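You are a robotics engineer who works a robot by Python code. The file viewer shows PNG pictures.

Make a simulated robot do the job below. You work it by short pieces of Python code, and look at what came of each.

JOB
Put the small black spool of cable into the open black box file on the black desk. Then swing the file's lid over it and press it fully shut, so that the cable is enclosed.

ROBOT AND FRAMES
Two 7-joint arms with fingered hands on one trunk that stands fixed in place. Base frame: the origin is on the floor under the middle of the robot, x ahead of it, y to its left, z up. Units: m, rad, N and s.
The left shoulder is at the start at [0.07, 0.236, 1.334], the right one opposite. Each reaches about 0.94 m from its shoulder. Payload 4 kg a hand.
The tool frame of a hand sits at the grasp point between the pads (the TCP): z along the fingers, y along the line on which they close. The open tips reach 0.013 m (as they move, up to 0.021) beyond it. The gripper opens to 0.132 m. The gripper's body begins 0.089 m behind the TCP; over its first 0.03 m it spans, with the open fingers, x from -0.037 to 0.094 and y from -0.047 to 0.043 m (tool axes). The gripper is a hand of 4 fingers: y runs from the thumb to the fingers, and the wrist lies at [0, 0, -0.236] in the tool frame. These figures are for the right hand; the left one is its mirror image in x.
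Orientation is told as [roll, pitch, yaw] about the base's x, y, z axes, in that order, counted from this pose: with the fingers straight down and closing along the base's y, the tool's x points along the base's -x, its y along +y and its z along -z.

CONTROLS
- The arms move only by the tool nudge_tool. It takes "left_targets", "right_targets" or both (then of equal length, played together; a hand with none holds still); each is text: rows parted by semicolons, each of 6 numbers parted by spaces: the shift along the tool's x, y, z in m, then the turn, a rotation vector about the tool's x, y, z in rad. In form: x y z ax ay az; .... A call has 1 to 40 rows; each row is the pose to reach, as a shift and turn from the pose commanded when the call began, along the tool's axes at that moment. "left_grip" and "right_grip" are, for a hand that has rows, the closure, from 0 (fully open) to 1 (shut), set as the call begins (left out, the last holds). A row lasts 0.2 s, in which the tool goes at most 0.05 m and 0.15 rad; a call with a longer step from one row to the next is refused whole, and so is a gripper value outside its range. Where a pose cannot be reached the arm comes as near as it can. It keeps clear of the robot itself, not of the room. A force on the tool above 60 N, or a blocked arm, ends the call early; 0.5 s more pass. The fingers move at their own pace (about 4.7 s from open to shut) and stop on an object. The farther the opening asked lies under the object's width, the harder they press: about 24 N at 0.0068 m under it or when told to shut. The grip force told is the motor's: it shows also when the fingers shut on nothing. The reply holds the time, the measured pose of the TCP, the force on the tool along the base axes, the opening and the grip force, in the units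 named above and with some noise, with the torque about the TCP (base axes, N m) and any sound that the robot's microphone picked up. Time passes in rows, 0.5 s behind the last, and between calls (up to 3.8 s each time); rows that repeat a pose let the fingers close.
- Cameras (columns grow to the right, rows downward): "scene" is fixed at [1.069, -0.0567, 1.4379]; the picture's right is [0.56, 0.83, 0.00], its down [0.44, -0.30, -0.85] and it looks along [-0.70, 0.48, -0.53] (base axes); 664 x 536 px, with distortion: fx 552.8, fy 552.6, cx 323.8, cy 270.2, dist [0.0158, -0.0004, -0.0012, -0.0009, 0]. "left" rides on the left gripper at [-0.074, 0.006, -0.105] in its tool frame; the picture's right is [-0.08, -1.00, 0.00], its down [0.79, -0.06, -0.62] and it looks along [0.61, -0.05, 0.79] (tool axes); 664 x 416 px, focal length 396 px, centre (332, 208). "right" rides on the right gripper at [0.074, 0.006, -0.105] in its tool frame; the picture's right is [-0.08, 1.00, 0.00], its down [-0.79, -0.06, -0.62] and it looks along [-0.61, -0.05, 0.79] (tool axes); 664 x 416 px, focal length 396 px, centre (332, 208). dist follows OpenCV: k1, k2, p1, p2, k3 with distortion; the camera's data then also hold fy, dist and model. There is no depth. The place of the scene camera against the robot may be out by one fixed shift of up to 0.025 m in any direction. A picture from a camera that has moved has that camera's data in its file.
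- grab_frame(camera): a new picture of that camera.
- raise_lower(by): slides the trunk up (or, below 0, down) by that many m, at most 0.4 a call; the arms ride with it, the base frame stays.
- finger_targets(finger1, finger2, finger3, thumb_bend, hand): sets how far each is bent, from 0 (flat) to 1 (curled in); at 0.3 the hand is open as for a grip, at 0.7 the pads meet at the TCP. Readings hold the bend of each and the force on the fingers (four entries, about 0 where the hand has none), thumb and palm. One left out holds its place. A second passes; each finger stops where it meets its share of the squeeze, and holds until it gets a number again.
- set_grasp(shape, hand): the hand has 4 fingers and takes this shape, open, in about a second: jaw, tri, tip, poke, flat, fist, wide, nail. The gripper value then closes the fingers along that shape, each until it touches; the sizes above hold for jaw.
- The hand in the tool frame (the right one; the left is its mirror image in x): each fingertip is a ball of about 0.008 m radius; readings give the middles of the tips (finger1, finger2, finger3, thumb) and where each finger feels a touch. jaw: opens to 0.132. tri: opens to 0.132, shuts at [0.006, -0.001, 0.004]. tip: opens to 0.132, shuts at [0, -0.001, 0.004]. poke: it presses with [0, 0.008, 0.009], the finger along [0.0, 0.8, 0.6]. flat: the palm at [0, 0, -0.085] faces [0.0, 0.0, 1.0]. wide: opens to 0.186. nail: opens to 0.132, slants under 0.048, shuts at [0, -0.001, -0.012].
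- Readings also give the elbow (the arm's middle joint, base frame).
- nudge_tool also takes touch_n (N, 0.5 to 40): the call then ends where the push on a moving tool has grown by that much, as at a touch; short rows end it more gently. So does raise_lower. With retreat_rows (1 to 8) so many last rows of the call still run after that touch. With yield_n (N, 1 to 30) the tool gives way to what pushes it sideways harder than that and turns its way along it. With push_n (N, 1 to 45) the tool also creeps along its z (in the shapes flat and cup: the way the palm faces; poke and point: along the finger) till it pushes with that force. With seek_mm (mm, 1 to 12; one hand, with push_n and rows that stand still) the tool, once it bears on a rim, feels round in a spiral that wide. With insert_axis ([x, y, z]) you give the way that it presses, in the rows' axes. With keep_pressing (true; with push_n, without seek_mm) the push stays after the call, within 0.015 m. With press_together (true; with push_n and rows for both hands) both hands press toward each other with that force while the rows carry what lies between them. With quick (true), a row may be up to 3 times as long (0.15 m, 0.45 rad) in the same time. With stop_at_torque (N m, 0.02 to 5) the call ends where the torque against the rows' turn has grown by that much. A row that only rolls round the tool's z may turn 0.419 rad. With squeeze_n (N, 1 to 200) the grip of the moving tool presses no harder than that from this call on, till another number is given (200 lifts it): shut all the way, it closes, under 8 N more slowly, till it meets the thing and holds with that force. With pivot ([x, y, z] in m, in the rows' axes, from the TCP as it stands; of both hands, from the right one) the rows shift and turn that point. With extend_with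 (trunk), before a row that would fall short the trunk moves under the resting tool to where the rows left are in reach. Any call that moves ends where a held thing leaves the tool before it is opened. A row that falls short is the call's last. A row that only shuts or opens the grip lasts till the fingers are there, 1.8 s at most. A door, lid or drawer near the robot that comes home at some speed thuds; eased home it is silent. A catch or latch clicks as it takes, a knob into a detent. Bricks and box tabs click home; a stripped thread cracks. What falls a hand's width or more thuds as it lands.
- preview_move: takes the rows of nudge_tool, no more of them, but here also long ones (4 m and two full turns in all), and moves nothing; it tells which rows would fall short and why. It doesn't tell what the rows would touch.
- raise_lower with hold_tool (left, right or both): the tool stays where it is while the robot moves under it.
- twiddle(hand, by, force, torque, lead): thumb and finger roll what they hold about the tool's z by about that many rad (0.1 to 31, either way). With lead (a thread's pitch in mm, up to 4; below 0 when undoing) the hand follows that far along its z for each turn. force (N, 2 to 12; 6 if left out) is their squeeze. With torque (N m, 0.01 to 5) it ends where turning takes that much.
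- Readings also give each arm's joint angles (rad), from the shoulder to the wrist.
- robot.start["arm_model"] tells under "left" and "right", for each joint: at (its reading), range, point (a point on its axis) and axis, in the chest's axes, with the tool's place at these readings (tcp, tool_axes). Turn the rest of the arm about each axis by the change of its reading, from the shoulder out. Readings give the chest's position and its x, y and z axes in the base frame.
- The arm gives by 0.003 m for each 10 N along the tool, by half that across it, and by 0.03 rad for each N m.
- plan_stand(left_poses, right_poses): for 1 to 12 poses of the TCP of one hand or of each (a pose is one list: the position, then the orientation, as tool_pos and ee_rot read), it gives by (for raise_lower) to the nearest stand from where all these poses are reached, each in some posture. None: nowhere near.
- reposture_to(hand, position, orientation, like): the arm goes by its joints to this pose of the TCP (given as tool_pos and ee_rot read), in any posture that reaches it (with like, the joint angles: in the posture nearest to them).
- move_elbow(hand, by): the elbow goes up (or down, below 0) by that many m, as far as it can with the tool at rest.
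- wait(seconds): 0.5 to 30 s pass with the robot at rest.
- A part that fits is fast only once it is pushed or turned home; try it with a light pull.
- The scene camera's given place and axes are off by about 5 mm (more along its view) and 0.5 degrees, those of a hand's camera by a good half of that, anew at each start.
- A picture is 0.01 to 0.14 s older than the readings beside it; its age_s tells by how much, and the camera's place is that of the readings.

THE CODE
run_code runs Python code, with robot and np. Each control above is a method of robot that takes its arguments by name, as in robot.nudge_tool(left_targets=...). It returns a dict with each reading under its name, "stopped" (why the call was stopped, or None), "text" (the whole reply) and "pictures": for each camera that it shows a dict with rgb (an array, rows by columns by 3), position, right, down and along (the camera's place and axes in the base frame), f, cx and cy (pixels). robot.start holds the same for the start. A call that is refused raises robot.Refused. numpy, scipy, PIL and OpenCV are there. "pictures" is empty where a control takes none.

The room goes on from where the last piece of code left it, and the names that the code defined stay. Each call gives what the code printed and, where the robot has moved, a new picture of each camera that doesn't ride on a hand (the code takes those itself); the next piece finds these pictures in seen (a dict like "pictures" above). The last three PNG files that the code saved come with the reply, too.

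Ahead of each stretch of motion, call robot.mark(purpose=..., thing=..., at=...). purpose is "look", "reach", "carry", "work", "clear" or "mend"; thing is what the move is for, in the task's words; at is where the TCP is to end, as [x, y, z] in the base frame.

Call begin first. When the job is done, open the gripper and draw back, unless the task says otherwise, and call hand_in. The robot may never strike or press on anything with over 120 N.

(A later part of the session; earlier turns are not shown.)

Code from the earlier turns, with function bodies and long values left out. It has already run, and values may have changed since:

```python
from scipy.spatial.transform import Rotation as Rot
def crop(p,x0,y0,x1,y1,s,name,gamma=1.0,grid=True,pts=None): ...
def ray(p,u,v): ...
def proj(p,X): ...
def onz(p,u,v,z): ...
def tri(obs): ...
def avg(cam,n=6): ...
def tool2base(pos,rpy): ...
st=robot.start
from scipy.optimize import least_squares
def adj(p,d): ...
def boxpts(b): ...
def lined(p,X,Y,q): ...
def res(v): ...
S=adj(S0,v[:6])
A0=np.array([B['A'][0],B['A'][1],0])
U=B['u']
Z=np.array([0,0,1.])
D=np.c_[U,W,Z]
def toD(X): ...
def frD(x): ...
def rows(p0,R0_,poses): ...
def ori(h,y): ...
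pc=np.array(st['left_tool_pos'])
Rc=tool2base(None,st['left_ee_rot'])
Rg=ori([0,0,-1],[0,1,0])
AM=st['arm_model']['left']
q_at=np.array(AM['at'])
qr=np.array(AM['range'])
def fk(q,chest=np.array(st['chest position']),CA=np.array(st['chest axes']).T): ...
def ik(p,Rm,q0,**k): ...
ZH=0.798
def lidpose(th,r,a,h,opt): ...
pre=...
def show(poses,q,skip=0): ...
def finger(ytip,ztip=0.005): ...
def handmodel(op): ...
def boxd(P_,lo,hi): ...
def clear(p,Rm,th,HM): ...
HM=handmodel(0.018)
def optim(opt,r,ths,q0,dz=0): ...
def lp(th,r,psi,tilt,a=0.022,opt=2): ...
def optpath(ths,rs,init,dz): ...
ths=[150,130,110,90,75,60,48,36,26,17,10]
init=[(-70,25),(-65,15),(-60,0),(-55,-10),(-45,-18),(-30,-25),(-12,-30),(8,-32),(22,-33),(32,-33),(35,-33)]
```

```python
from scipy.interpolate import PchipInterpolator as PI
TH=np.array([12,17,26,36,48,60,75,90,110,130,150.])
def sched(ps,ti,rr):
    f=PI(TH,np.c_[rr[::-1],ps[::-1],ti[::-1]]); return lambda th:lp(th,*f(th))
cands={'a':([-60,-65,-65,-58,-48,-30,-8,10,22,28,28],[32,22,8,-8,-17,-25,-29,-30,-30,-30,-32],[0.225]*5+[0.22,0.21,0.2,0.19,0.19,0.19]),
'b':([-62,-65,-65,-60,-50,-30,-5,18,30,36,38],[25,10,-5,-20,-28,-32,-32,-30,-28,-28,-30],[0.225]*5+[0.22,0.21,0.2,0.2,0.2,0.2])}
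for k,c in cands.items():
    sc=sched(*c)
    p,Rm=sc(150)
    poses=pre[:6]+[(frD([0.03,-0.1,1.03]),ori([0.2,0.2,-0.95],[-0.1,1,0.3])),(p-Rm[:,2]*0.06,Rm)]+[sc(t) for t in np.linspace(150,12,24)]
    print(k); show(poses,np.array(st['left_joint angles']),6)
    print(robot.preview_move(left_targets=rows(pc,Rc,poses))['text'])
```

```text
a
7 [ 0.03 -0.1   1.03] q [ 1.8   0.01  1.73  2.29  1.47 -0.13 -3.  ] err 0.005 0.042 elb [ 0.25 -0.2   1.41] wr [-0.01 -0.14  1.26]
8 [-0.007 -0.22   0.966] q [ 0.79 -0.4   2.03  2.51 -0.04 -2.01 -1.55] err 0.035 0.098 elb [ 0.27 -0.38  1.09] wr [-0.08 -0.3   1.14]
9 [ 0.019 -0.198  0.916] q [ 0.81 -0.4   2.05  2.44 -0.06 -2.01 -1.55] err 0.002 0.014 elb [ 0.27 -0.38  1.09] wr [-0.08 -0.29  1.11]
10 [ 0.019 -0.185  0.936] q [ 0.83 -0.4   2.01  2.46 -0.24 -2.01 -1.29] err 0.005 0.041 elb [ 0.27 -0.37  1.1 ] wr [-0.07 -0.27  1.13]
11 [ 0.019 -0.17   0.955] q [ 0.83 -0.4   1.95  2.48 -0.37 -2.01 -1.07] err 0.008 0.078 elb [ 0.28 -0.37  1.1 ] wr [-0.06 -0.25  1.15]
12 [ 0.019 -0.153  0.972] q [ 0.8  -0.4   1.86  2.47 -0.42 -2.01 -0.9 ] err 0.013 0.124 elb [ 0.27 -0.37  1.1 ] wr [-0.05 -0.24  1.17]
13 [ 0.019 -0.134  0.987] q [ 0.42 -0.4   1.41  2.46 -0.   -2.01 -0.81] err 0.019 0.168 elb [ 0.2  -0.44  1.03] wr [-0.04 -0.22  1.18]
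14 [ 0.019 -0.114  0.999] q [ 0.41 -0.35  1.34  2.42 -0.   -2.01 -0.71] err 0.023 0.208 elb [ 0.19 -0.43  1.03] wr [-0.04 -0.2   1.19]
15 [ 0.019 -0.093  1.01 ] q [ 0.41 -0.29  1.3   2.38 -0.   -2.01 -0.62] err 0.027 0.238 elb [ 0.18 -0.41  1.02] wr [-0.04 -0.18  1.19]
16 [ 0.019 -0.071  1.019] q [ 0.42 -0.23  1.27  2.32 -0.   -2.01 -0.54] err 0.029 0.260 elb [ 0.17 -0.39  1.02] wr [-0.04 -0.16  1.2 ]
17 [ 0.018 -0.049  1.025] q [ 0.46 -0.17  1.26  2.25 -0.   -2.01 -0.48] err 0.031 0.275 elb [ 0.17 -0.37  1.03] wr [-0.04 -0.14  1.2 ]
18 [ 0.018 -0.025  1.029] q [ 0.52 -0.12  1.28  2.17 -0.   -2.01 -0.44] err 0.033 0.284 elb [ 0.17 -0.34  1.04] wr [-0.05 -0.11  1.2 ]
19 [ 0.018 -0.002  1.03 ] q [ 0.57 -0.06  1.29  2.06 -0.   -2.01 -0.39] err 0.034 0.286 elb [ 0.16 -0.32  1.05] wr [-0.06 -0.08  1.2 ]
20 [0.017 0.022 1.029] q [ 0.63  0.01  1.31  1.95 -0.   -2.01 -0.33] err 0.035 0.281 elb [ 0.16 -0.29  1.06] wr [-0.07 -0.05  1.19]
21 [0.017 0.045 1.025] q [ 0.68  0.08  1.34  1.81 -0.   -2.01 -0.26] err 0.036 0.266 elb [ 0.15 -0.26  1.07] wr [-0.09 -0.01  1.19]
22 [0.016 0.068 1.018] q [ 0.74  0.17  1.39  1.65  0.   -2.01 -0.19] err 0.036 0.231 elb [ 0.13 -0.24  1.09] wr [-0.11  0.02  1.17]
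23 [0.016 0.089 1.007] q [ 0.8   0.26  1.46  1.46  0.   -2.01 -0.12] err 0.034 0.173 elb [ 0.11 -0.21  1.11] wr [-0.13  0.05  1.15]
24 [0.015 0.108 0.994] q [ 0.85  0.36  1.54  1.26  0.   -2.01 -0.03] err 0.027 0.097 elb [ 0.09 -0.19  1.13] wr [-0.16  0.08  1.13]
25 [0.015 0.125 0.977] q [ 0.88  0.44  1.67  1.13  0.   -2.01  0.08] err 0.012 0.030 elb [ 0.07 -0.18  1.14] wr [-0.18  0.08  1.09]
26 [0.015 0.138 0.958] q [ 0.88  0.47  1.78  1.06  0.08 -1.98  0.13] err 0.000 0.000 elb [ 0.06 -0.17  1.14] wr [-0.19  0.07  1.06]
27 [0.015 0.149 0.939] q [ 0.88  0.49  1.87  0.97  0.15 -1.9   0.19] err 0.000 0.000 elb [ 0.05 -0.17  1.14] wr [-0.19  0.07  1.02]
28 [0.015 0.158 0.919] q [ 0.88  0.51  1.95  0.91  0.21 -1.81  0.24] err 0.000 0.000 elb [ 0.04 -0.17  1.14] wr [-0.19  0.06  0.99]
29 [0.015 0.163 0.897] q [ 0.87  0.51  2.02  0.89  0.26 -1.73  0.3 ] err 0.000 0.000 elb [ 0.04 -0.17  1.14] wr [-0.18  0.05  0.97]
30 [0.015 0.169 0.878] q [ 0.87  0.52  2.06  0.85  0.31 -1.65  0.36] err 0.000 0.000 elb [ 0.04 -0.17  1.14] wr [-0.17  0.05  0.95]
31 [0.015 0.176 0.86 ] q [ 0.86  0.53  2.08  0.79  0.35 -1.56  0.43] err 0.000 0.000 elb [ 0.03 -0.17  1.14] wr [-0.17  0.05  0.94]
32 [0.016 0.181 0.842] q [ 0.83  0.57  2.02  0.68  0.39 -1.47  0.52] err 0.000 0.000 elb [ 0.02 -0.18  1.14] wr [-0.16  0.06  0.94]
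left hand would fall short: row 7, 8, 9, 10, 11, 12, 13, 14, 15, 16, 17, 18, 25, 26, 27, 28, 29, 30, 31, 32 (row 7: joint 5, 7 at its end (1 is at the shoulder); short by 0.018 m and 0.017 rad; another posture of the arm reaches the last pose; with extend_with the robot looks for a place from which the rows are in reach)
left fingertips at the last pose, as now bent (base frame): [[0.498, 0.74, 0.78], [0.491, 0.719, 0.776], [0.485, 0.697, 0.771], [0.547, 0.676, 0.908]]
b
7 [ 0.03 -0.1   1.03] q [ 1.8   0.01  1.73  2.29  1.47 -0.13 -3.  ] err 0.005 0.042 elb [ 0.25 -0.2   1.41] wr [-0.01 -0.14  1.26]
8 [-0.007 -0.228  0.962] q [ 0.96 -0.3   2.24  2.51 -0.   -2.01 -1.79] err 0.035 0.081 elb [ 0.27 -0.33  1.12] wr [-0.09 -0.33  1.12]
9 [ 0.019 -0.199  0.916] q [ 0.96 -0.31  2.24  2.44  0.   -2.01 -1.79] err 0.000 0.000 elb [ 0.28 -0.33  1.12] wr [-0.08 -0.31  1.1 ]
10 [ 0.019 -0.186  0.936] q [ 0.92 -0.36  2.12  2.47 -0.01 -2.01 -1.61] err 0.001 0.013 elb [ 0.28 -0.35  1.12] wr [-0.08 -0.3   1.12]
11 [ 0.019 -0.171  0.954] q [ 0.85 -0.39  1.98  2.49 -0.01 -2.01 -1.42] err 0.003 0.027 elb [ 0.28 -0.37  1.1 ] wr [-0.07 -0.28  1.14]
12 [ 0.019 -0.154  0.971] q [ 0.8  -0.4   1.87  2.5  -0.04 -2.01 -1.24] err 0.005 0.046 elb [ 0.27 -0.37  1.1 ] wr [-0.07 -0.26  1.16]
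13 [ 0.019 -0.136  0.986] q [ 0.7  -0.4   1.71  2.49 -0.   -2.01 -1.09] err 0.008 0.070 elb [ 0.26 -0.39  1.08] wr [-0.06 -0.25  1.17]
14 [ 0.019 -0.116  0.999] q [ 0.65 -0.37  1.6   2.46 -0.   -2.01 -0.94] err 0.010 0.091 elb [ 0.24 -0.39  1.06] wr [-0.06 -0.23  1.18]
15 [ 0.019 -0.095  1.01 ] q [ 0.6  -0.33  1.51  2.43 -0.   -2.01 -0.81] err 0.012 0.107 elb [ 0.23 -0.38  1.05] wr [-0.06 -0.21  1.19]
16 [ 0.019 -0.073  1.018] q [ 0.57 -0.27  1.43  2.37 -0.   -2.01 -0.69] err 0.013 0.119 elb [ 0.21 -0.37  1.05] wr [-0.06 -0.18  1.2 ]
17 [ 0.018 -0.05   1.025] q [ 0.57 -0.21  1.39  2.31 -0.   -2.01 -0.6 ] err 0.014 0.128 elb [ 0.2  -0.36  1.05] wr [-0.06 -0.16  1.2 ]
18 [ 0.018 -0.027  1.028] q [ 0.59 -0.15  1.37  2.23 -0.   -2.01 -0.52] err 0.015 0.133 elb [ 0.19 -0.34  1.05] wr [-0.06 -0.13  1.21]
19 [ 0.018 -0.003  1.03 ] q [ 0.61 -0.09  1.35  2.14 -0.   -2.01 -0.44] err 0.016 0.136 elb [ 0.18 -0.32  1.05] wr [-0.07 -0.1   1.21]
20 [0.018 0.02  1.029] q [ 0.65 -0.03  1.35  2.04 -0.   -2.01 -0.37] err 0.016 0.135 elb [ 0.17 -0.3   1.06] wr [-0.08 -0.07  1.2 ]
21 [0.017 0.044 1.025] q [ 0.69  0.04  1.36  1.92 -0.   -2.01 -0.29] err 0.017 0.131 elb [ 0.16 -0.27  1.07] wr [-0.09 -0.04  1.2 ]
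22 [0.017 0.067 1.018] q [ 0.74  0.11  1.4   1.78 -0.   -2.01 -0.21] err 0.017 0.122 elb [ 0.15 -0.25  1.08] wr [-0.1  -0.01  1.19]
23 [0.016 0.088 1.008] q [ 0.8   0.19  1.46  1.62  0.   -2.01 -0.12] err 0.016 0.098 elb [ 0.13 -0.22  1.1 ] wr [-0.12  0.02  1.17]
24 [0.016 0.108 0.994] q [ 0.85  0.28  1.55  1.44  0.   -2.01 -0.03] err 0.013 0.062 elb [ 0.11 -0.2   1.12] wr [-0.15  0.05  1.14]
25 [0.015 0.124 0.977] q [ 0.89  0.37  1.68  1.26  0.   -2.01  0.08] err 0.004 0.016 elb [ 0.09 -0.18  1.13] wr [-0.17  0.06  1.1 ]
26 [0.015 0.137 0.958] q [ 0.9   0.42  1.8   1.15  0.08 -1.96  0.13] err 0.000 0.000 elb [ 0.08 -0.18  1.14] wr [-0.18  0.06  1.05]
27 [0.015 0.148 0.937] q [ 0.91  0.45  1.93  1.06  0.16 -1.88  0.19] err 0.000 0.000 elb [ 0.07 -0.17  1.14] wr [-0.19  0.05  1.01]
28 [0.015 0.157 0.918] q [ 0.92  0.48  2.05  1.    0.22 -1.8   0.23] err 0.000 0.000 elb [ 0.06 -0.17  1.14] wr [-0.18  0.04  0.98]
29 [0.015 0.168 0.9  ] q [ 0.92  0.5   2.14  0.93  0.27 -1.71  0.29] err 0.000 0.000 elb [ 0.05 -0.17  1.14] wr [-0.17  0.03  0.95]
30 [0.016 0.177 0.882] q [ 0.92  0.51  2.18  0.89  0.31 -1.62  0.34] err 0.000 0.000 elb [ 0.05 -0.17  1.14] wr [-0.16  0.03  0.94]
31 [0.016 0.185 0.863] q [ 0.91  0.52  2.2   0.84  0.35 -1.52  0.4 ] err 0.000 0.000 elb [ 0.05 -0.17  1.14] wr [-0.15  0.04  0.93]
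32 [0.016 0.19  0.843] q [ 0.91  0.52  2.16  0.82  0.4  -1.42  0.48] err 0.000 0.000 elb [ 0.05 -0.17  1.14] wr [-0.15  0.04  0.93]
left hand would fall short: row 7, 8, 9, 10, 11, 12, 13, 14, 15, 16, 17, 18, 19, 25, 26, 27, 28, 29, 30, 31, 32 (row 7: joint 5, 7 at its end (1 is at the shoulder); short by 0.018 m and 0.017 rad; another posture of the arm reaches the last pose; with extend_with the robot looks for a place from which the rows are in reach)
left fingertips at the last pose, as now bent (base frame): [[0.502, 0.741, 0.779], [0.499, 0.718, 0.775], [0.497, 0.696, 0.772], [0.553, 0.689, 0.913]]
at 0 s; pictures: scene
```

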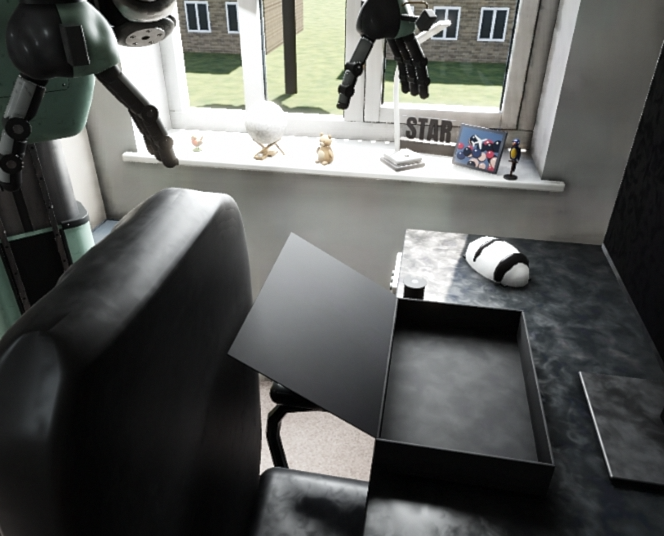

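```python
def optpath1(ths,rs,init,dz):
    ch=np.array(st['chest position'])+[0,0,dz]
    q=np.array([2.32,1.5,2.22,1.83,1.14,0.21,-1.45]);Q=[]
    for th,r,(ps,ti) in zip(ths,rs,init):
        q=ik(*lp(th,r,ps,ti,opt=1),q,chest=ch)[0];Q.append(q)
    Q=np.array(Q);N=len(ths)
    for it in range(5):
      for k in (range(N) if it%2 else range(N-1,-1,-1)):
        th,r=ths[k],rs[k]
        t=np.radians(th); l=np.array([0,np.cos(t),np.sin(t)]); n=np.array([0,-np.sin(t),np.cos(t)])
        X=frD(np.array([0.022,0,ZH])+r*l+0.0015*n); nb=D@n
        nbs=[Q[j] for j in (k-1,k+1) if 0<=j<N]
        def e(q):
            p,Rm,pts=fk(q,chest=ch); c1,c2,c3=clear(p,Rm,th,HM)
            need=np.where(HM[:,4]==1,0.002,np.where(HM[:,4]==0,0.007,0.02))
            m=np.minimum(q-qr[:,0],qr[:,1]-q)
            return np.r_[(p+Rm@[0,-0.001,0.008]-X)*1000,Rm[:,0]@nb*30,(1-Rm[:,1]@nb)*5,np.maximum(need-c1,0)*300,np.maximum(need-c2,0)*300,np.maximum(np.array([.3,.3,.3,.6,.3,.3,.3])-m,0)*4,np.concatenate([(q-x)*np.array([1,1,1,1,1,1,0.3]) for x in nbs])]
        Q[k]=least_squares(e,np.clip(Q[k],qr[:,0]+1e-3,qr[:,1]-1e-3),bounds=(qr[:,0],qr[:,1]),max_nfev=25).x
    for k in range(N):
        th=ths[k];t=np.radians(th); l=np.array([0,np.cos(t),np.sin(t)]); n=np.array([0,-np.sin(t),np.cos(t)])
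        p,Rm,pts=fk(Q[k],chest=ch); c=clear(p,Rm,th,HM);h=D.T@Rm[:,2]
        print(th,'h',h.round(2),'psi %.0f tilt %.0f'%(np.degrees(np.arctan2(h@l,h[0])),np.degrees(np.arcsin(h@n))),'q',Q[k].round(2),'cl',np.array([x.min() for x in c]).round(3),'elb',toD(pts[3]).round(2))
init=[(-38,20),(-40,10),(-40,-5),(-35,-18),(-25,-25),(-10,-30),(5,-32),(20,-32),(30,-32),(36,-32),(38,-33)]
for dz in (0,-0.1):
    print(dz); optpath1(ths,[0.16]*11,init,dz)
def sched1(ps,ti,rr):
    f=PI(TH,np.c_[rr[::-1],ps[::-1],ti[::-1]]); return lambda th:lp(th,*f(th),opt=1)
sc=sched1([x[0] for x in init],[x[1] for x in init],[0.16]*11)
p,Rm=sc(150)
poses=pre[:6]+[(frD([-0.08,0.0,0.92]),Rg),(p-U*0.07,Rm)]+[sc(t) for t in np.linspace(150,12,24)]
print(robot.preview_move(left_targets=rows(pc,Rc,poses))['text'])
```

```text
0
150 h [ 0.86  0.28 -0.43] psi -28 tilt 13 q [ 2.5   1.58  2.08  1.71  1.16  0.37 -1.42] cl [0.008 0.135 0.168] elb [-0.22 -0.22  1.3 ]
130 h [ 0.86  0.2  -0.46] psi -29 tilt 8 q [ 2.5   1.4   2.08  1.72  1.17  0.41 -0.96] cl [0.008 0.135 0.183] elb [-0.19 -0.19  1.35]
110 h [ 0.86  0.15 -0.48] psi -30 tilt 1 q [ 2.55  1.33  2.11  1.62  1.16  0.49 -0.48] cl [0.008 0.134 0.192] elb [-0.18 -0.19  1.37]
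90 h [ 0.85  0.15 -0.5 ] psi -30 tilt -9 q [ 2.61  1.34  2.18  1.48  1.06  0.57 -0.07] cl [0.008 0.132 0.196] elb [-0.18 -0.19  1.37]
75 h [ 0.86  0.19 -0.48] psi -26 tilt -18 q [2.67 1.44 2.27 1.34 0.96 0.64 0.2 ] cl [0.008 0.129 0.188] elb [-0.2  -0.2   1.34]
60 h [ 0.86  0.34 -0.38] psi -11 tilt -29 q [2.74 1.61 2.33 1.23 0.9  0.61 0.48] cl [0.006 0.118 0.164] elb [-0.21 -0.21  1.29]
48 h [ 0.81  0.53 -0.23] psi 13 tilt -33 q [2.81 1.8  2.36 1.15 0.94 0.48 0.8 ] cl [0.006 0.083 0.137] elb [-0.21 -0.23  1.23]
36 h [ 0.68  0.72 -0.15] psi 36 tilt -33 q [2.87 1.94 2.38 1.14 0.94 0.29 1.05] cl [0.006 0.054 0.12 ] elb [-0.21 -0.25  1.19]
26 h [ 0.58  0.79 -0.18] psi 48 tilt -31 q [2.91 1.99 2.4  1.16 0.86 0.16 1.19] cl [0.006 0.031 0.095] elb [-0.2  -0.25  1.17]
17 h [ 0.55  0.79 -0.28] psi 50 tilt -30 q [2.93 1.98 2.42 1.16 0.71 0.13 1.28] cl [0.006 0.01  0.076] elb [-0.2  -0.25  1.18]
10 h [ 0.59  0.54 -0.6 ] psi 36 tilt -43 q [2.97 1.84 2.57 1.16 0.11 0.32 1.16] cl [0.003 0.004 0.07 ] elb [-0.2  -0.22  1.22]
-0.1
150 h [ 0.86  0.12 -0.5 ] psi -22 tilt 22 q [ 2.68  1.21  1.82  1.92  1.2   0.47 -1.33] cl [0.007 0.134 0.164] elb [-0.17 -0.19  1.31]
130 h [ 0.83  0.08 -0.56] psi -30 tilt 17 q [ 2.68  1.03  1.84  1.92  1.19  0.51 -0.83] cl [0.008 0.136 0.186] elb [-0.14 -0.19  1.37]
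110 h [ 0.79  0.03 -0.61] psi -36 tilt 10 q [ 2.68  0.95  1.92  1.79  1.18  0.58 -0.32] cl [0.008 0.137 0.198] elb [-0.12 -0.19  1.39]
90 h [ 0.79  0.05 -0.61] psi -38 tilt -3 q [2.67 0.99 2.01 1.61 1.17 0.62 0.12] cl [0.008 0.135 0.202] elb [-0.12 -0.18  1.38]
75 h [ 0.83  0.08 -0.56] psi -32 tilt -13 q [2.67 1.13 2.12 1.42 1.17 0.67 0.43] cl [0.008 0.131 0.199] elb [-0.15 -0.18  1.34]
60 h [ 0.89  0.19 -0.42] psi -17 tilt -22 q [2.67 1.34 2.26 1.25 1.17 0.66 0.75] cl [0.007 0.119 0.169] elb [-0.18 -0.19  1.27]
48 h [ 0.88  0.42 -0.21] psi 8 tilt -27 q [2.71 1.54 2.31 1.23 1.17 0.48 1.01] cl [0.007 0.089 0.134] elb [-0.21 -0.21  1.21]
36 h [ 0.78  0.62 -0.11] psi 30 tilt -27 q [2.76 1.67 2.34 1.28 1.12 0.27 1.19] cl [0.007 0.052 0.114] elb [-0.21 -0.22  1.17]
26 h [ 0.69  0.71 -0.14] psi 40 tilt -26 q [2.78 1.7  2.36 1.32 1.02 0.15 1.32] cl [0.007 0.03  0.093] elb [-0.21 -0.22  1.16]
17 h [ 0.67  0.7  -0.25] psi 42 tilt -26 q [2.8  1.68 2.38 1.32 0.87 0.15 1.43] cl [0.007 0.009 0.075] elb [-0.21 -0.22  1.17]
10 h [ 0.64  0.46 -0.61] psi 29 tilt -43 q [2.84 1.5  2.48 1.33 0.33 0.38 1.42] cl [0.004 0.005 0.07 ] elb [-0.2  -0.2   1.23]
left hand would fall short: row 24 (row 24: joint 1, 3 at its end (1 is at the shoulder); short by 0.016 m and 5.288 rad; another posture of the arm reaches the last pose; with extend_with the robot looks for a place from which the rows are in reach)
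left fingertips at the last pose, as now bent (base frame): [[0.527, 0.639, 0.899], [0.53, 0.662, 0.902], [0.532, 0.684, 0.906], [0.467, 0.691, 0.769]]
at 0 s; pictures: scene
```

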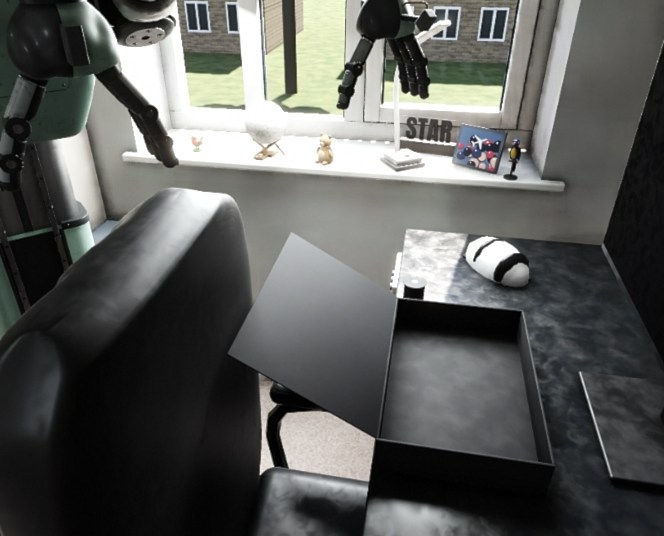

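```python
from scipy.spatial.transform import Slerp, RotationSpline
from scipy.interpolate import CubicSpline
last=st
def cur(): return np.array(last['left_tool_pos']),tool2base(None,last['left_ee_rot'])
def timed(fn,vmax=0.04,wmax=0.135,ramp=3,n=400):
    s=np.linspace(0,1,n);Ps=[fn(x) for x in s]
    c=np.r_[0,np.cumsum([max(np.linalg.norm(b[0]-a[0])/vmax,Rot.from_matrix(a[1].T@b[1]).magnitude()/wmax,1e-6) for a,b in zip(Ps,Ps[1:])])]
    N=max(2,int(np.ceil(c[-1])))
    while True:
        k=np.arange(N); w=np.minimum(1,np.minimum(k+1,N-k)/ramp)
        if w.sum()>=c[-1]:break
        N+=1
    return [fn(float(np.interp(x,c,s))) for x in np.cumsum(w)/w.sum()*c[-1]]
def through(wps):
    d=[max(np.linalg.norm(b[0]-a[0]),0.25*Rot.from_matrix(a[1].T@b[1]).magnitude(),1e-4) for a,b in zip(wps,wps[1:])]
    t=np.r_[0,np.cumsum(d)];t/=t[-1]
    fp=PI(t,np.array([toD(w[0]) for w in wps]))
    qs=[Rot.from_matrix(w[1]).as_quat() for w in wps]
    for i in range(1,len(qs)):
        if qs[i]@qs[i-1]<0: qs[i]=-qs[i]
    fq=PI(t,np.array(qs))
    return lambda s:(frD(fp(s)),Rot.from_quat(fq(s)).as_matrix())
def rep(r):
    global last; last=r; p,Rm=cur()
    print('stopped',r['stopped'],'t',r['time'],'desk pos',toD(p),'h',D.T@Rm[:,2],'y',D.T@Rm[:,1])
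    print('\n'.join(l for l in r['text'].split('\n') if not l.startswith('right_') or l.startswith(('right_tool_pos','right_force'))))
def go(poses,base=None,**k):
    r=robot.nudge_tool(left_targets=rows(*(base or cur()),poses),**k); rep(r); return r
def pv(poses,base=None): 
    t=robot.preview_move(left_targets=rows(*(base or cur()),poses))['text']; print(len(poses),t.split('\n')[0]); return t.startswith('every row')
Rs=ori([0,0,-1],[0,-1,0])
tgt=frD([-0.091,0.033,0.885])
path=timed(through([cur(),(tgt,Rs)]))
ok=pv(path+[(frD([-0.091,0.033,0.76]),Rs),(frD([-0.091,0.05,0.87]),Rs),(frD([0.11,0.1,0.87]),Rs),(frD([0.11,0.1,0.763]),Rs)])
if ok:
    robot.mark(purpose='reach',thing='small black spool of cable',at=frD([-0.091,0.033,0.762]).tolist())
    go(path,left_grip=0.3)
    L1=avg('left',4); crop(L1,0,0,664,416,2,'a.png',0.7)
```

```text
24 every row is in reach
stopped None t 4.5 desk pos [-0.0908  0.0342  0.8866] h [ 0.004  0.001 -1.   ] y [ 0.0002 -1.     -0.001 ]
time: 4.5
left_tool_pos: [0.3354, 0.6705, 0.8866]
left_ee_rot: [-0.001, 0.004, 2.356]
left_force: [-0.2, 0.1, 0.9]
left_torque: [0.02, -0.02, 0.02]
left_grip_width: 0.0918
left_grip_force: 0.0
left_shape: jaw
left_bend: [0.42, 0.42, 0.42, 0.43]
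left_finger forces: [0.0, 0.1, 0.1, 0.0, 0.0, 0.1]
left_fingertips: [[-0.023, 0.0542, 0.0057], [-0.0005, 0.0543, 0.0062], [0.0229, 0.0539, 0.006], [0.0, -0.0548, 0.0037]]
left_joint angles: [1.873, 0.607, 2.271, 1.508, 0.71, 0.29, 0.201]
left_elbow: [0.3368, 0.4543, 1.3947]
right_tool_pos: [0.4844, 0.0402, 1.2331]
right_force: [0.2, 0.4, -0.1]
left joints allow a turn about the tool's z of: [3.665, -3.142]
trunk travel left (down, up): [-0.813, 0.127]
chest position: [0.0045, 0.0027, 1.3329]
chest axes: [[1.0, 0.0, -0.0033], [0.0, 1.0, -0.0021], [0.0033, 0.0021, 1.0]]
at 4 s; pictures: scene, a.png
```

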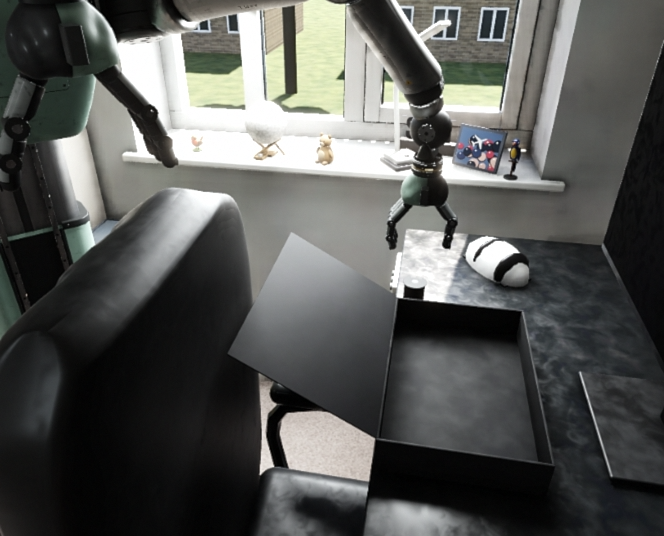

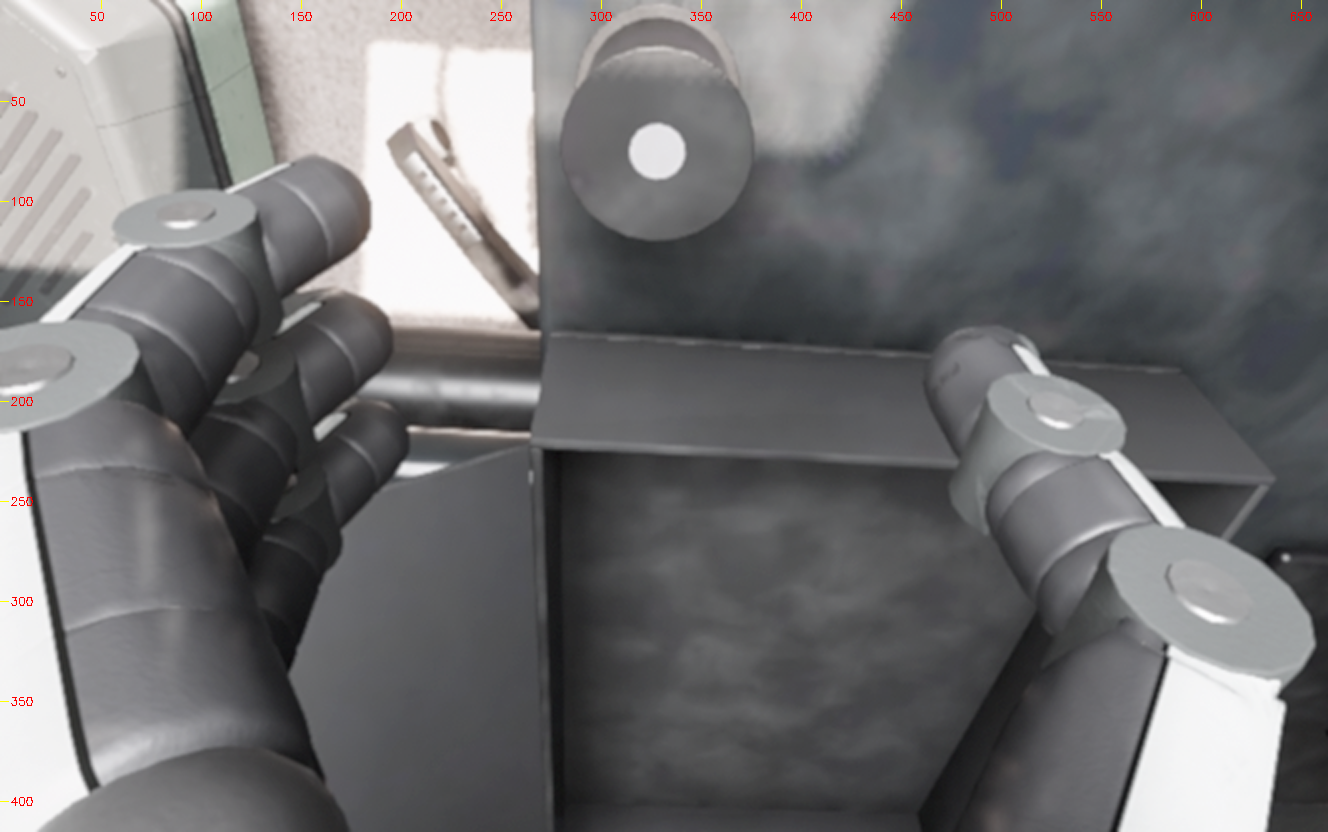

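```python
crop(L1,180,0,400,260,4,'a.png',0.6)
crop(L1,540,160,664,280,6,'b.png',0.6)
for nm,a,b in [('spool top',(414.4,281),(328,75.3)),('A',(396.5,297.5),(265,221)),('D',(523,310),(637,240))]:
    X,e=tri([(S,*a),(L1,*b)]); print(nm,toD(X),e)
for z in (0.72,0.725,0.73,0.735): print(z,toD(onz(L1,274,167,z)),toD(onz(L1,590,185,z)),'spool bottom near',toD(onz(L1,330,1.5,z)))
for z in (0.775,0.78,0.785): print(z,[toD(onz(L1,*uv,z)) for uv in [(280,75),(376,75),(329,23),(328,119.5)]])
print(toD(onz(L1,265,221,.7973)),toD(onz(L1,637,240,.7973)))
o,d=ray(L1,205,240); o=toD(o); d=D.T@d; print('lid edge',o+d*(0-o[0])/d[0])
```

```text
spool top [-0.0907  0.0328  0.7828] [0.00013545900009609673, 0.00013545900009594023]
A [ 0.0011 -0.0003  0.7966] [0.000658219722187136, 0.0006582197221870155]
D [-0.0007  0.2481  0.7969] [0.0013836054626517008, 0.0013836054626515239]
0.72 [ 0.0092 -0.0038  0.72  ] [0.0069 0.2587 0.72  ] spool bottom near [-0.114  0.032  0.72 ]
0.725 [ 0.006  -0.0033  0.725 ] [0.0037 0.2544 0.725 ] spool bottom near [-0.1149  0.0319  0.725 ]
0.73 [ 0.0027 -0.0027  0.73  ] [0.0006 0.2502 0.73  ] spool bottom near [-0.1159  0.0319  0.73  ]
0.735 [-0.0005 -0.0021  0.735 ] [-0.0026  0.2459  0.735 ] spool bottom near [-0.1168  0.0318  0.735 ]
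0.775 [array([-0.086 ,  0.0067,  0.775 ]), array([-0.0901,  0.0591,  0.775 ]), array([-0.1145,  0.0315,  0.775 ]), array([-0.0617,  0.0348,  0.775 ])]
0.78 [array([-0.0878,  0.0072,  0.78  ]), array([-0.0918,  0.0584,  0.78  ]), array([-0.1157,  0.0314,  0.78  ]), array([-0.0641,  0.0346,  0.78  ])]
0.785 [array([-0.0897,  0.0077,  0.785 ]), array([-0.0935,  0.0577,  0.785 ]), array([-0.1169,  0.0313,  0.785 ]), array([-0.0665,  0.0345,  0.785 ])]
[ 0.0005 -0.0009  0.7973] [-0.0015  0.2456  0.7973]
lid edge [ 0.     -0.0334  0.8183]
at 4 s; pictures: a.png, b.png
```

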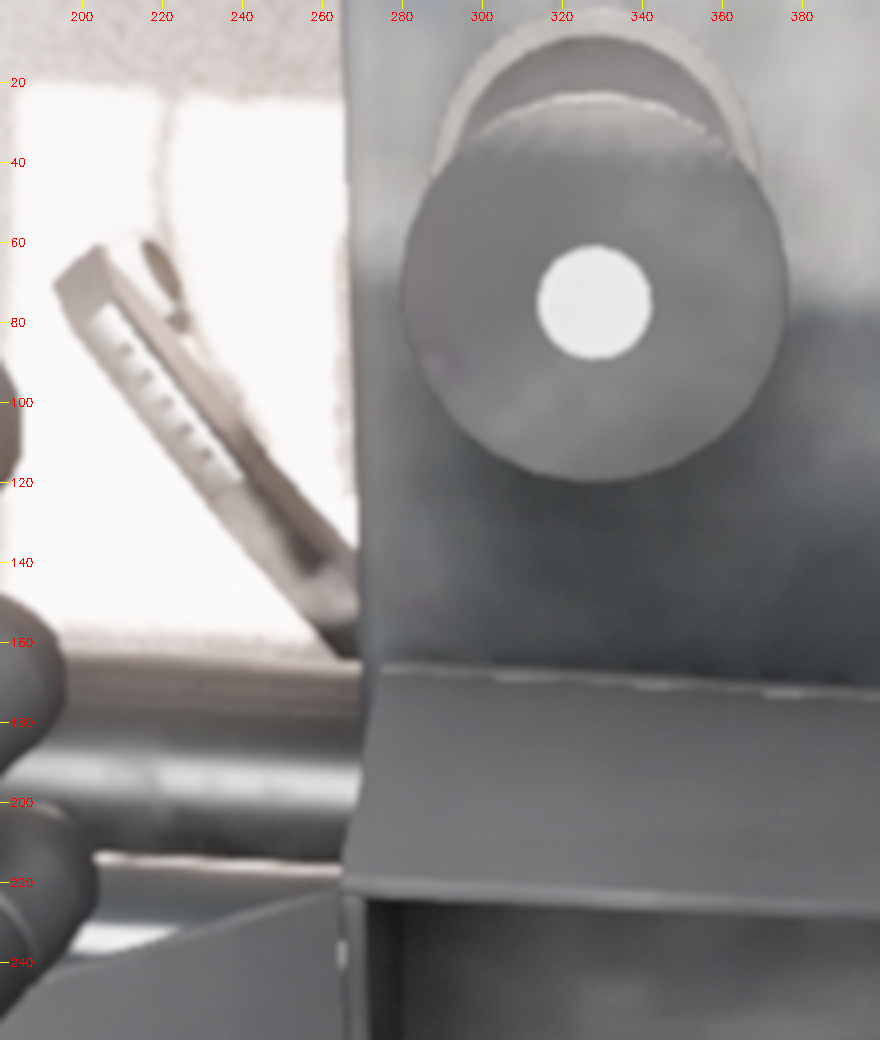

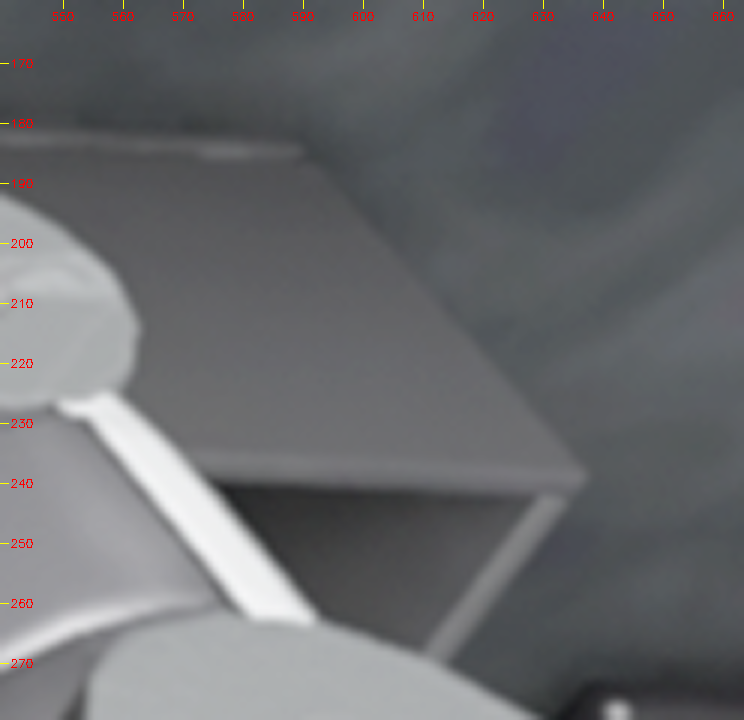

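```python
pg=frD([-0.091,0.032,0.764])
go(timed(through([cur(),(pg,Rs)]),vmax=0.03),left_grip=0.42)
go([(pg,Rs)],base=(pg,Rs),left_grip=0.85,squeeze_n=10)
L2=avg('left',3); crop(L2,0,0,664,416,2,'a.png',0.7)
```

```text
stopped None t 7.2 desk pos [-0.09    0.0294  0.7637] h [ 0.002  0.001 -1.   ] y [-0.0018 -1.     -0.001 ]
time: 7.2
left_tool_pos: [0.3325, 0.6665, 0.7637]
left_ee_rot: [-0.001, 0.002, 2.354]
left_force: [0.2, -0.2, 1.0]
left_torque: [0.01, 0.01, -0.06]
left_grip_width: 0.0762
left_grip_force: 0.0
left_shape: jaw
left_bend: [0.47, 0.47, 0.47, 0.47]
left_finger forces: [0.1, 0.1, 0.0, 0.0, 0.0, 0.0]
left_fingertips: [[-0.0228, 0.0459, 0.0046], [0.0003, 0.0458, 0.0048], [0.0228, 0.0457, 0.0056], [0.0006, -0.0479, 0.0033]]
left_joint angles: [1.405, 0.604, 2.407, 1.196, 0.827, 0.112, 0.449]
left_elbow: [0.3349, 0.4523, 1.2641]
right_tool_pos: [0.4844, 0.0404, 1.2331]
right_force: [0.6, -0.3, -0.2]
left joints allow a turn about the tool's z of: [6.283, -2.618]
trunk travel left (down, up): [-0.813, 0.127]
chest position: [0.0045, 0.0028, 1.3332]
chest axes: [[1.0, 0.0, -0.0033], [0.0, 1.0, -0.0021], [0.0033, 0.0021, 1.0]]
stopped None t 8.8 desk pos [-0.0899  0.0294  0.7636] h [ 0.002  0.001 -1.   ] y [-0.0018 -1.     -0.001 ]
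time: 8.8
left_tool_pos: [0.3326, 0.6665, 0.7636]
left_ee_rot: [-0.001, 0.002, 2.354]
left_force: [-0.8, -0.6, -0.4]
left_mean force: [0.14, 0.11, 0.24]
left_torque: [-0.03, 0.01, -0.01]
left_grip_width: 0.0414
left_grip_force: 9.2
left_shape: jaw
left_bend: [0.6, 0.55, 0.6, 0.57]
left_finger forces: [1.6, 5.8, 0.9, 0.0, 8.0, 0.0]
left_fingertips: [[-0.0223, 0.0249, 0.0047], [0.0003, 0.0328, 0.0058], [0.0231, 0.024, 0.0034], [0.0008, -0.03, 0.0031]]
left_touch: [[-0.0186, 0.0204, 0.0035], [0.0002, 0.0278, 0.0059], [0.0179, 0.0202, 0.0039], [-0.0001, -0.0224, 0.0028]]
left_joint angles: [1.405, 0.604, 2.407, 1.196, 0.827, 0.112, 0.449]
left_elbow: [0.3349, 0.4523, 1.2641]
right_tool_pos: [0.4844, 0.0405, 1.2331]
right_force: [0.0, 0.3, -0.7]
left joints allow a turn about the tool's z of: [6.283, -2.618]
trunk travel left (down, up): [-0.813, 0.127]
chest position: [0.0046, 0.0028, 1.3332]
chest axes: [[1.0, 0.0, -0.0034], [0.0, 1.0, -0.0022], [0.0034, 0.0022, 1.0]]
at 9 s; pictures: scene, a.png
```

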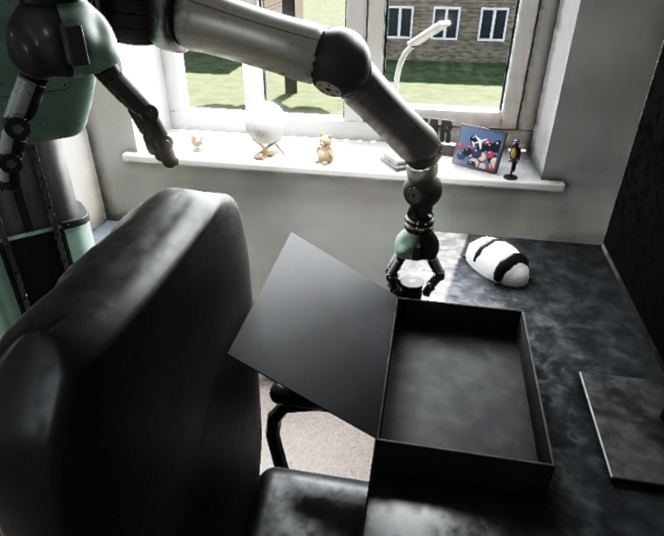

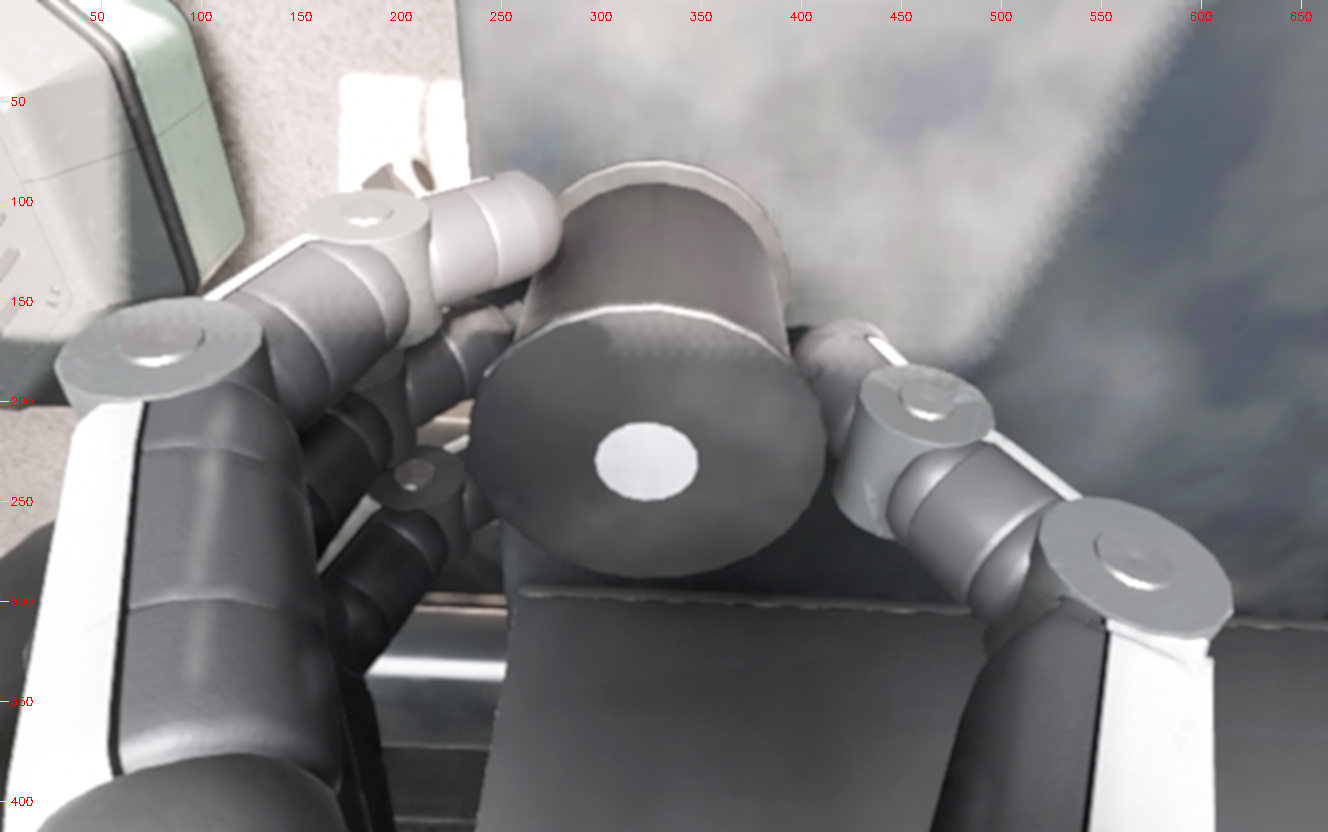

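```python
pp=frD([0.12,0.12,0.779])
path=timed(through([(pg,Rs),(frD([-0.088,0.036,0.83]),Rs),(frD([-0.035,0.075,0.872]),Rs),(frD([0.05,0.11,0.872]),Rs),(frD([0.115,0.12,0.83]),Rs),(pp,Rs)]),vmax=0.035)
if pv(path+[(frD([0.12,0.12,0.76]),Rs)],base=(pg,Rs)):
    robot.mark(purpose='carry',thing='spool of cable into the box file',at=frD([0.12,0.12,0.767]).tolist())
    r=go(path,base=(pg,Rs))
    if not r['stopped']:
        go([(pp-Z*d,Rs) for d in np.arange(0.003,0.0181,0.0025)],base=(pp,Rs),touch_n=2.5)
    L3=avg('left',3); crop(L3,0,0,664,416,2,'a.png',0.7)
```

```text
14 every row is in reach
stopped None t 12.5 desk pos [0.118  0.1197 0.777 ] h [ 0.002  0.001 -1.   ] y [-0.0018 -1.     -0.001 ]
time: 12.5
left_tool_pos: [0.5434, 0.5832, 0.777]
left_ee_rot: [-0.001, 0.002, 2.354]
left_force: [-0.4, 0.3, -0.7]
left_torque: [0.02, -0.02, 0.01]
left_grip_width: 0.0413
left_grip_force: 9.3
left_shape: jaw
left_bend: [0.6, 0.55, 0.6, 0.57]
left_finger forces: [1.5, 5.8, 0.8, 0.0, 8.1, 0.1]
left_fingertips: [[-0.0223, 0.0249, 0.0047], [0.0003, 0.0328, 0.0058], [0.0231, 0.024, 0.0034], [0.0008, -0.03, 0.0031]]
left_touch: [[-0.0183, 0.0213, 0.0039], [-0.0001, 0.0272, 0.0067], [0.0178, 0.0196, 0.0028], [-0.0003, -0.0222, 0.0031]]
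left_joint angles: [1.279, 0.415, 2.267, 0.585, 1.005, 0.291, 1.173]
left_elbow: [0.3603, 0.3973, 1.2293]
right_tool_pos: [0.4845, 0.0404, 1.233]
right_force: [0.1, 1.0, -0.6]
left joints allow a turn about the tool's z of: [4.887, -2.094]
trunk travel left (down, up): [-0.813, 0.127]
chest position: [0.005, 0.0021, 1.3327]
chest axes: [[1.0, 0.0, -0.0039], [0.0, 1.0, -0.0018], [0.0039, 0.0018, 1.0]]
stopped stopped in row 7 (left hand): the force on the tool changed by as much as was asked; the commanded pose now lies on the row's line, as far along as the tool got t 14.3 desk pos [0.1191 0.118  0.7673] h [ 0.002 -0.    -1.   ] y [-0.0018 -1.      0.    ]
time: 14.3
left_tool_pos: [0.543, 0.5812, 0.7673]
left_ee_rot: [0.0, 0.002, 2.354]
left_force: [-0.6, 0.5, 0.3]
left_torque: [0.01, 0.02, -0.01]
left_grip_width: 0.0414
left_grip_force: 10.1
left_shape: jaw
left_bend: [0.6, 0.55, 0.61, 0.57]
left_finger forces: [1.7, 6.3, 1.0, 0.0, 8.6, 0.1]
left_fingertips: [[-0.0223, 0.0249, 0.0047], [0.0003, 0.0328, 0.0058], [0.0231, 0.024, 0.0034], [0.0006, -0.0309, 0.0035]]
left_touch: [[-0.0179, 0.0209, 0.0051], [-0.0004, 0.0271, 0.0045], [0.0177, 0.0204, 0.0046], [-0.0002, -0.0232, 0.0024]]
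left_joint angles: [1.246, 0.438, 2.304, 0.522, 0.991, 0.318, 1.185]
left_elbow: [0.3523, 0.4046, 1.2176]
right_tool_pos: [0.4846, 0.0404, 1.2329]
right_force: [0.4, -0.5, 0.3]
left joints allow a turn about the tool's z of: [4.363, -2.094]
trunk travel left (down, up): [-0.813, 0.127]
chest position: [0.005, 0.0022, 1.3327]
chest axes: [[1.0, 0.0, -0.0039], [0.0, 1.0, -0.0019], [0.0039, 0.0019, 1.0]]
stopped in row 7 (left hand): the force on the tool changed by as much as was asked; the commanded pose now lies on the row's line, as far along as the tool got
at 14 s; pictures: scene, a.png
```

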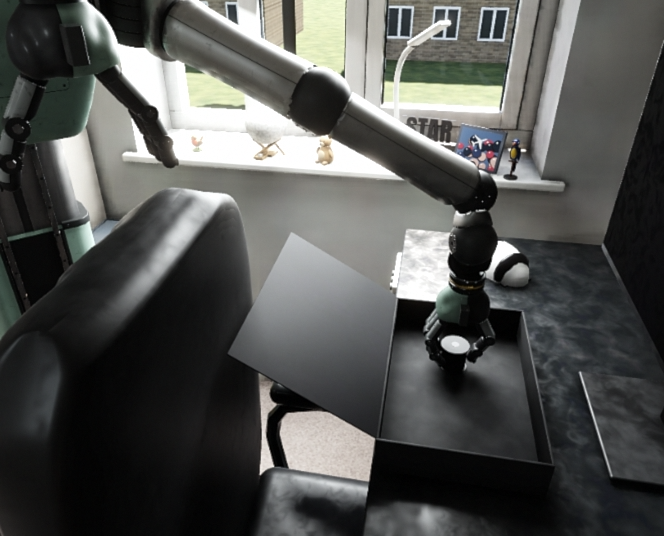

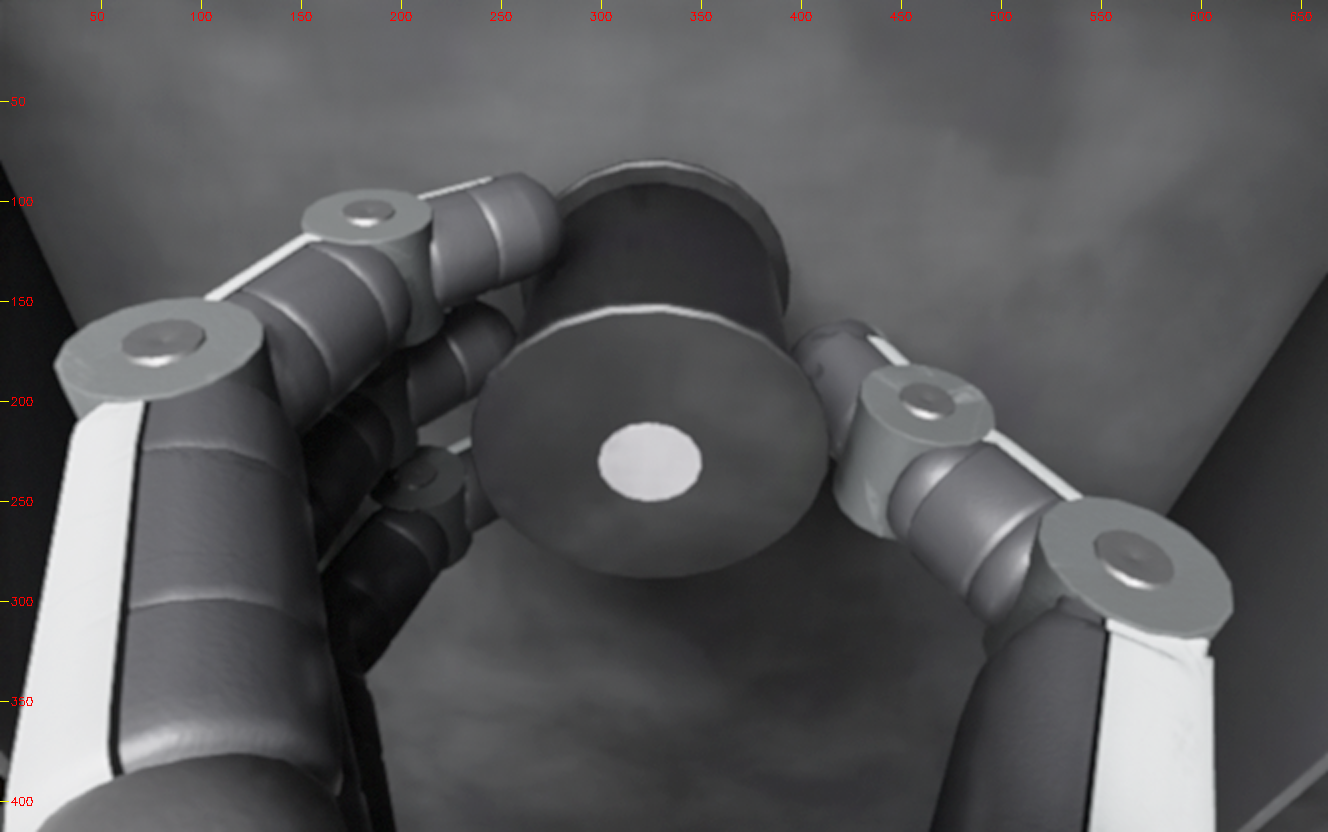

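```python
print('lamp base',toD(onz(S,403,160,0.875)))
HMo=handmodel(0.074)
c0=cur(); d0=toD(c0[0])
def approach(sc):
    p,Rm=sc(150); sl=Slerp([0,1],Rot.from_matrix([Rs,Rm]))
    return [c0,(frD([d0[0]-0.003,d0[1],0.83]),Rs),(frD([0.04,0.085,0.885]),sl(0.2).as_matrix()),(frD([-0.06,-0.02,0.905]),sl(0.6).as_matrix()),(p-Rm[:,2]*0.075,Rm)]
C={'a':([-32,-34,-36,-35,-27,-11,10,30,42,45,42],[16,8,-2,-14,-22,-30,-33,-33,-32,-33,-36],[0.16]*11),
'b':([-32,-34,-36,-35,-25,-5,18,36,45,47,45],[16,8,-2,-16,-25,-32,-34,-33,-31,-31,-34],[0.16]*11),
'c':([-32,-34,-36,-35,-27,-11,10,28,38,40,38],[16,8,-2,-14,-22,-30,-33,-33,-32,-33,-36],[0.16,0.16,0.155,0.15,0.145,0.14,0.14,0.14,0.14,0.14,0.14]),
'd':([-32,-34,-36,-35,-27,-11,10,30,42,45,42],[16,8,-2,-14,-22,-30,-33,-33,-32,-33,-36],[0.18]*11)}
for k,c in C.items():
    sc=sched1(*c); fn=through(approach(sc))
    ap=[fn(s) for s in np.linspace(0.1,1,10)]
    print(k,'approach clear',np.array([[x.min() for x in clear(*fn(s),150,HMo)] for s in np.linspace(0.1,1,40)]).min(0),
      'insert',np.array([[x.min() for x in clear(sc(150)[0]-sc(150)[1][:,2]*s,sc(150)[1],150,HM)] for s in np.linspace(0,0.075,10)]).min(0),
      'swing',np.array([[x.min() for x in clear(*sc(t),t,HM)] for t in np.linspace(150,12,40)]).min(0))
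    pv(ap+[sc(t) for t in np.linspace(150,12,28)])
```

```text
lamp base [-0.5848 -0.0338  0.875 ]
a approach clear [0.0356 0.0018 0.0698] insert [-0.0021  0.1364  0.17  ] swing [0.0051 0.0019 0.0696]
38 every row is in reach
b approach clear [0.0356 0.0018 0.0698] insert [-0.0021  0.1364  0.17  ] swing [0.0054 0.0003 0.0683]
38 every row is in reach
c approach clear [0.0356 0.0018 0.0698] insert [-0.0021  0.1364  0.17  ] swing [ 0.0051 -0.0012  0.0658]
38 every row is in reach
d approach clear [0.0356 0.0034 0.0714] insert [-0.0021  0.1562  0.1894] swing [0.0051 0.0059 0.0737]
38 every row is in reach
at 14 s; pictures: scene
```

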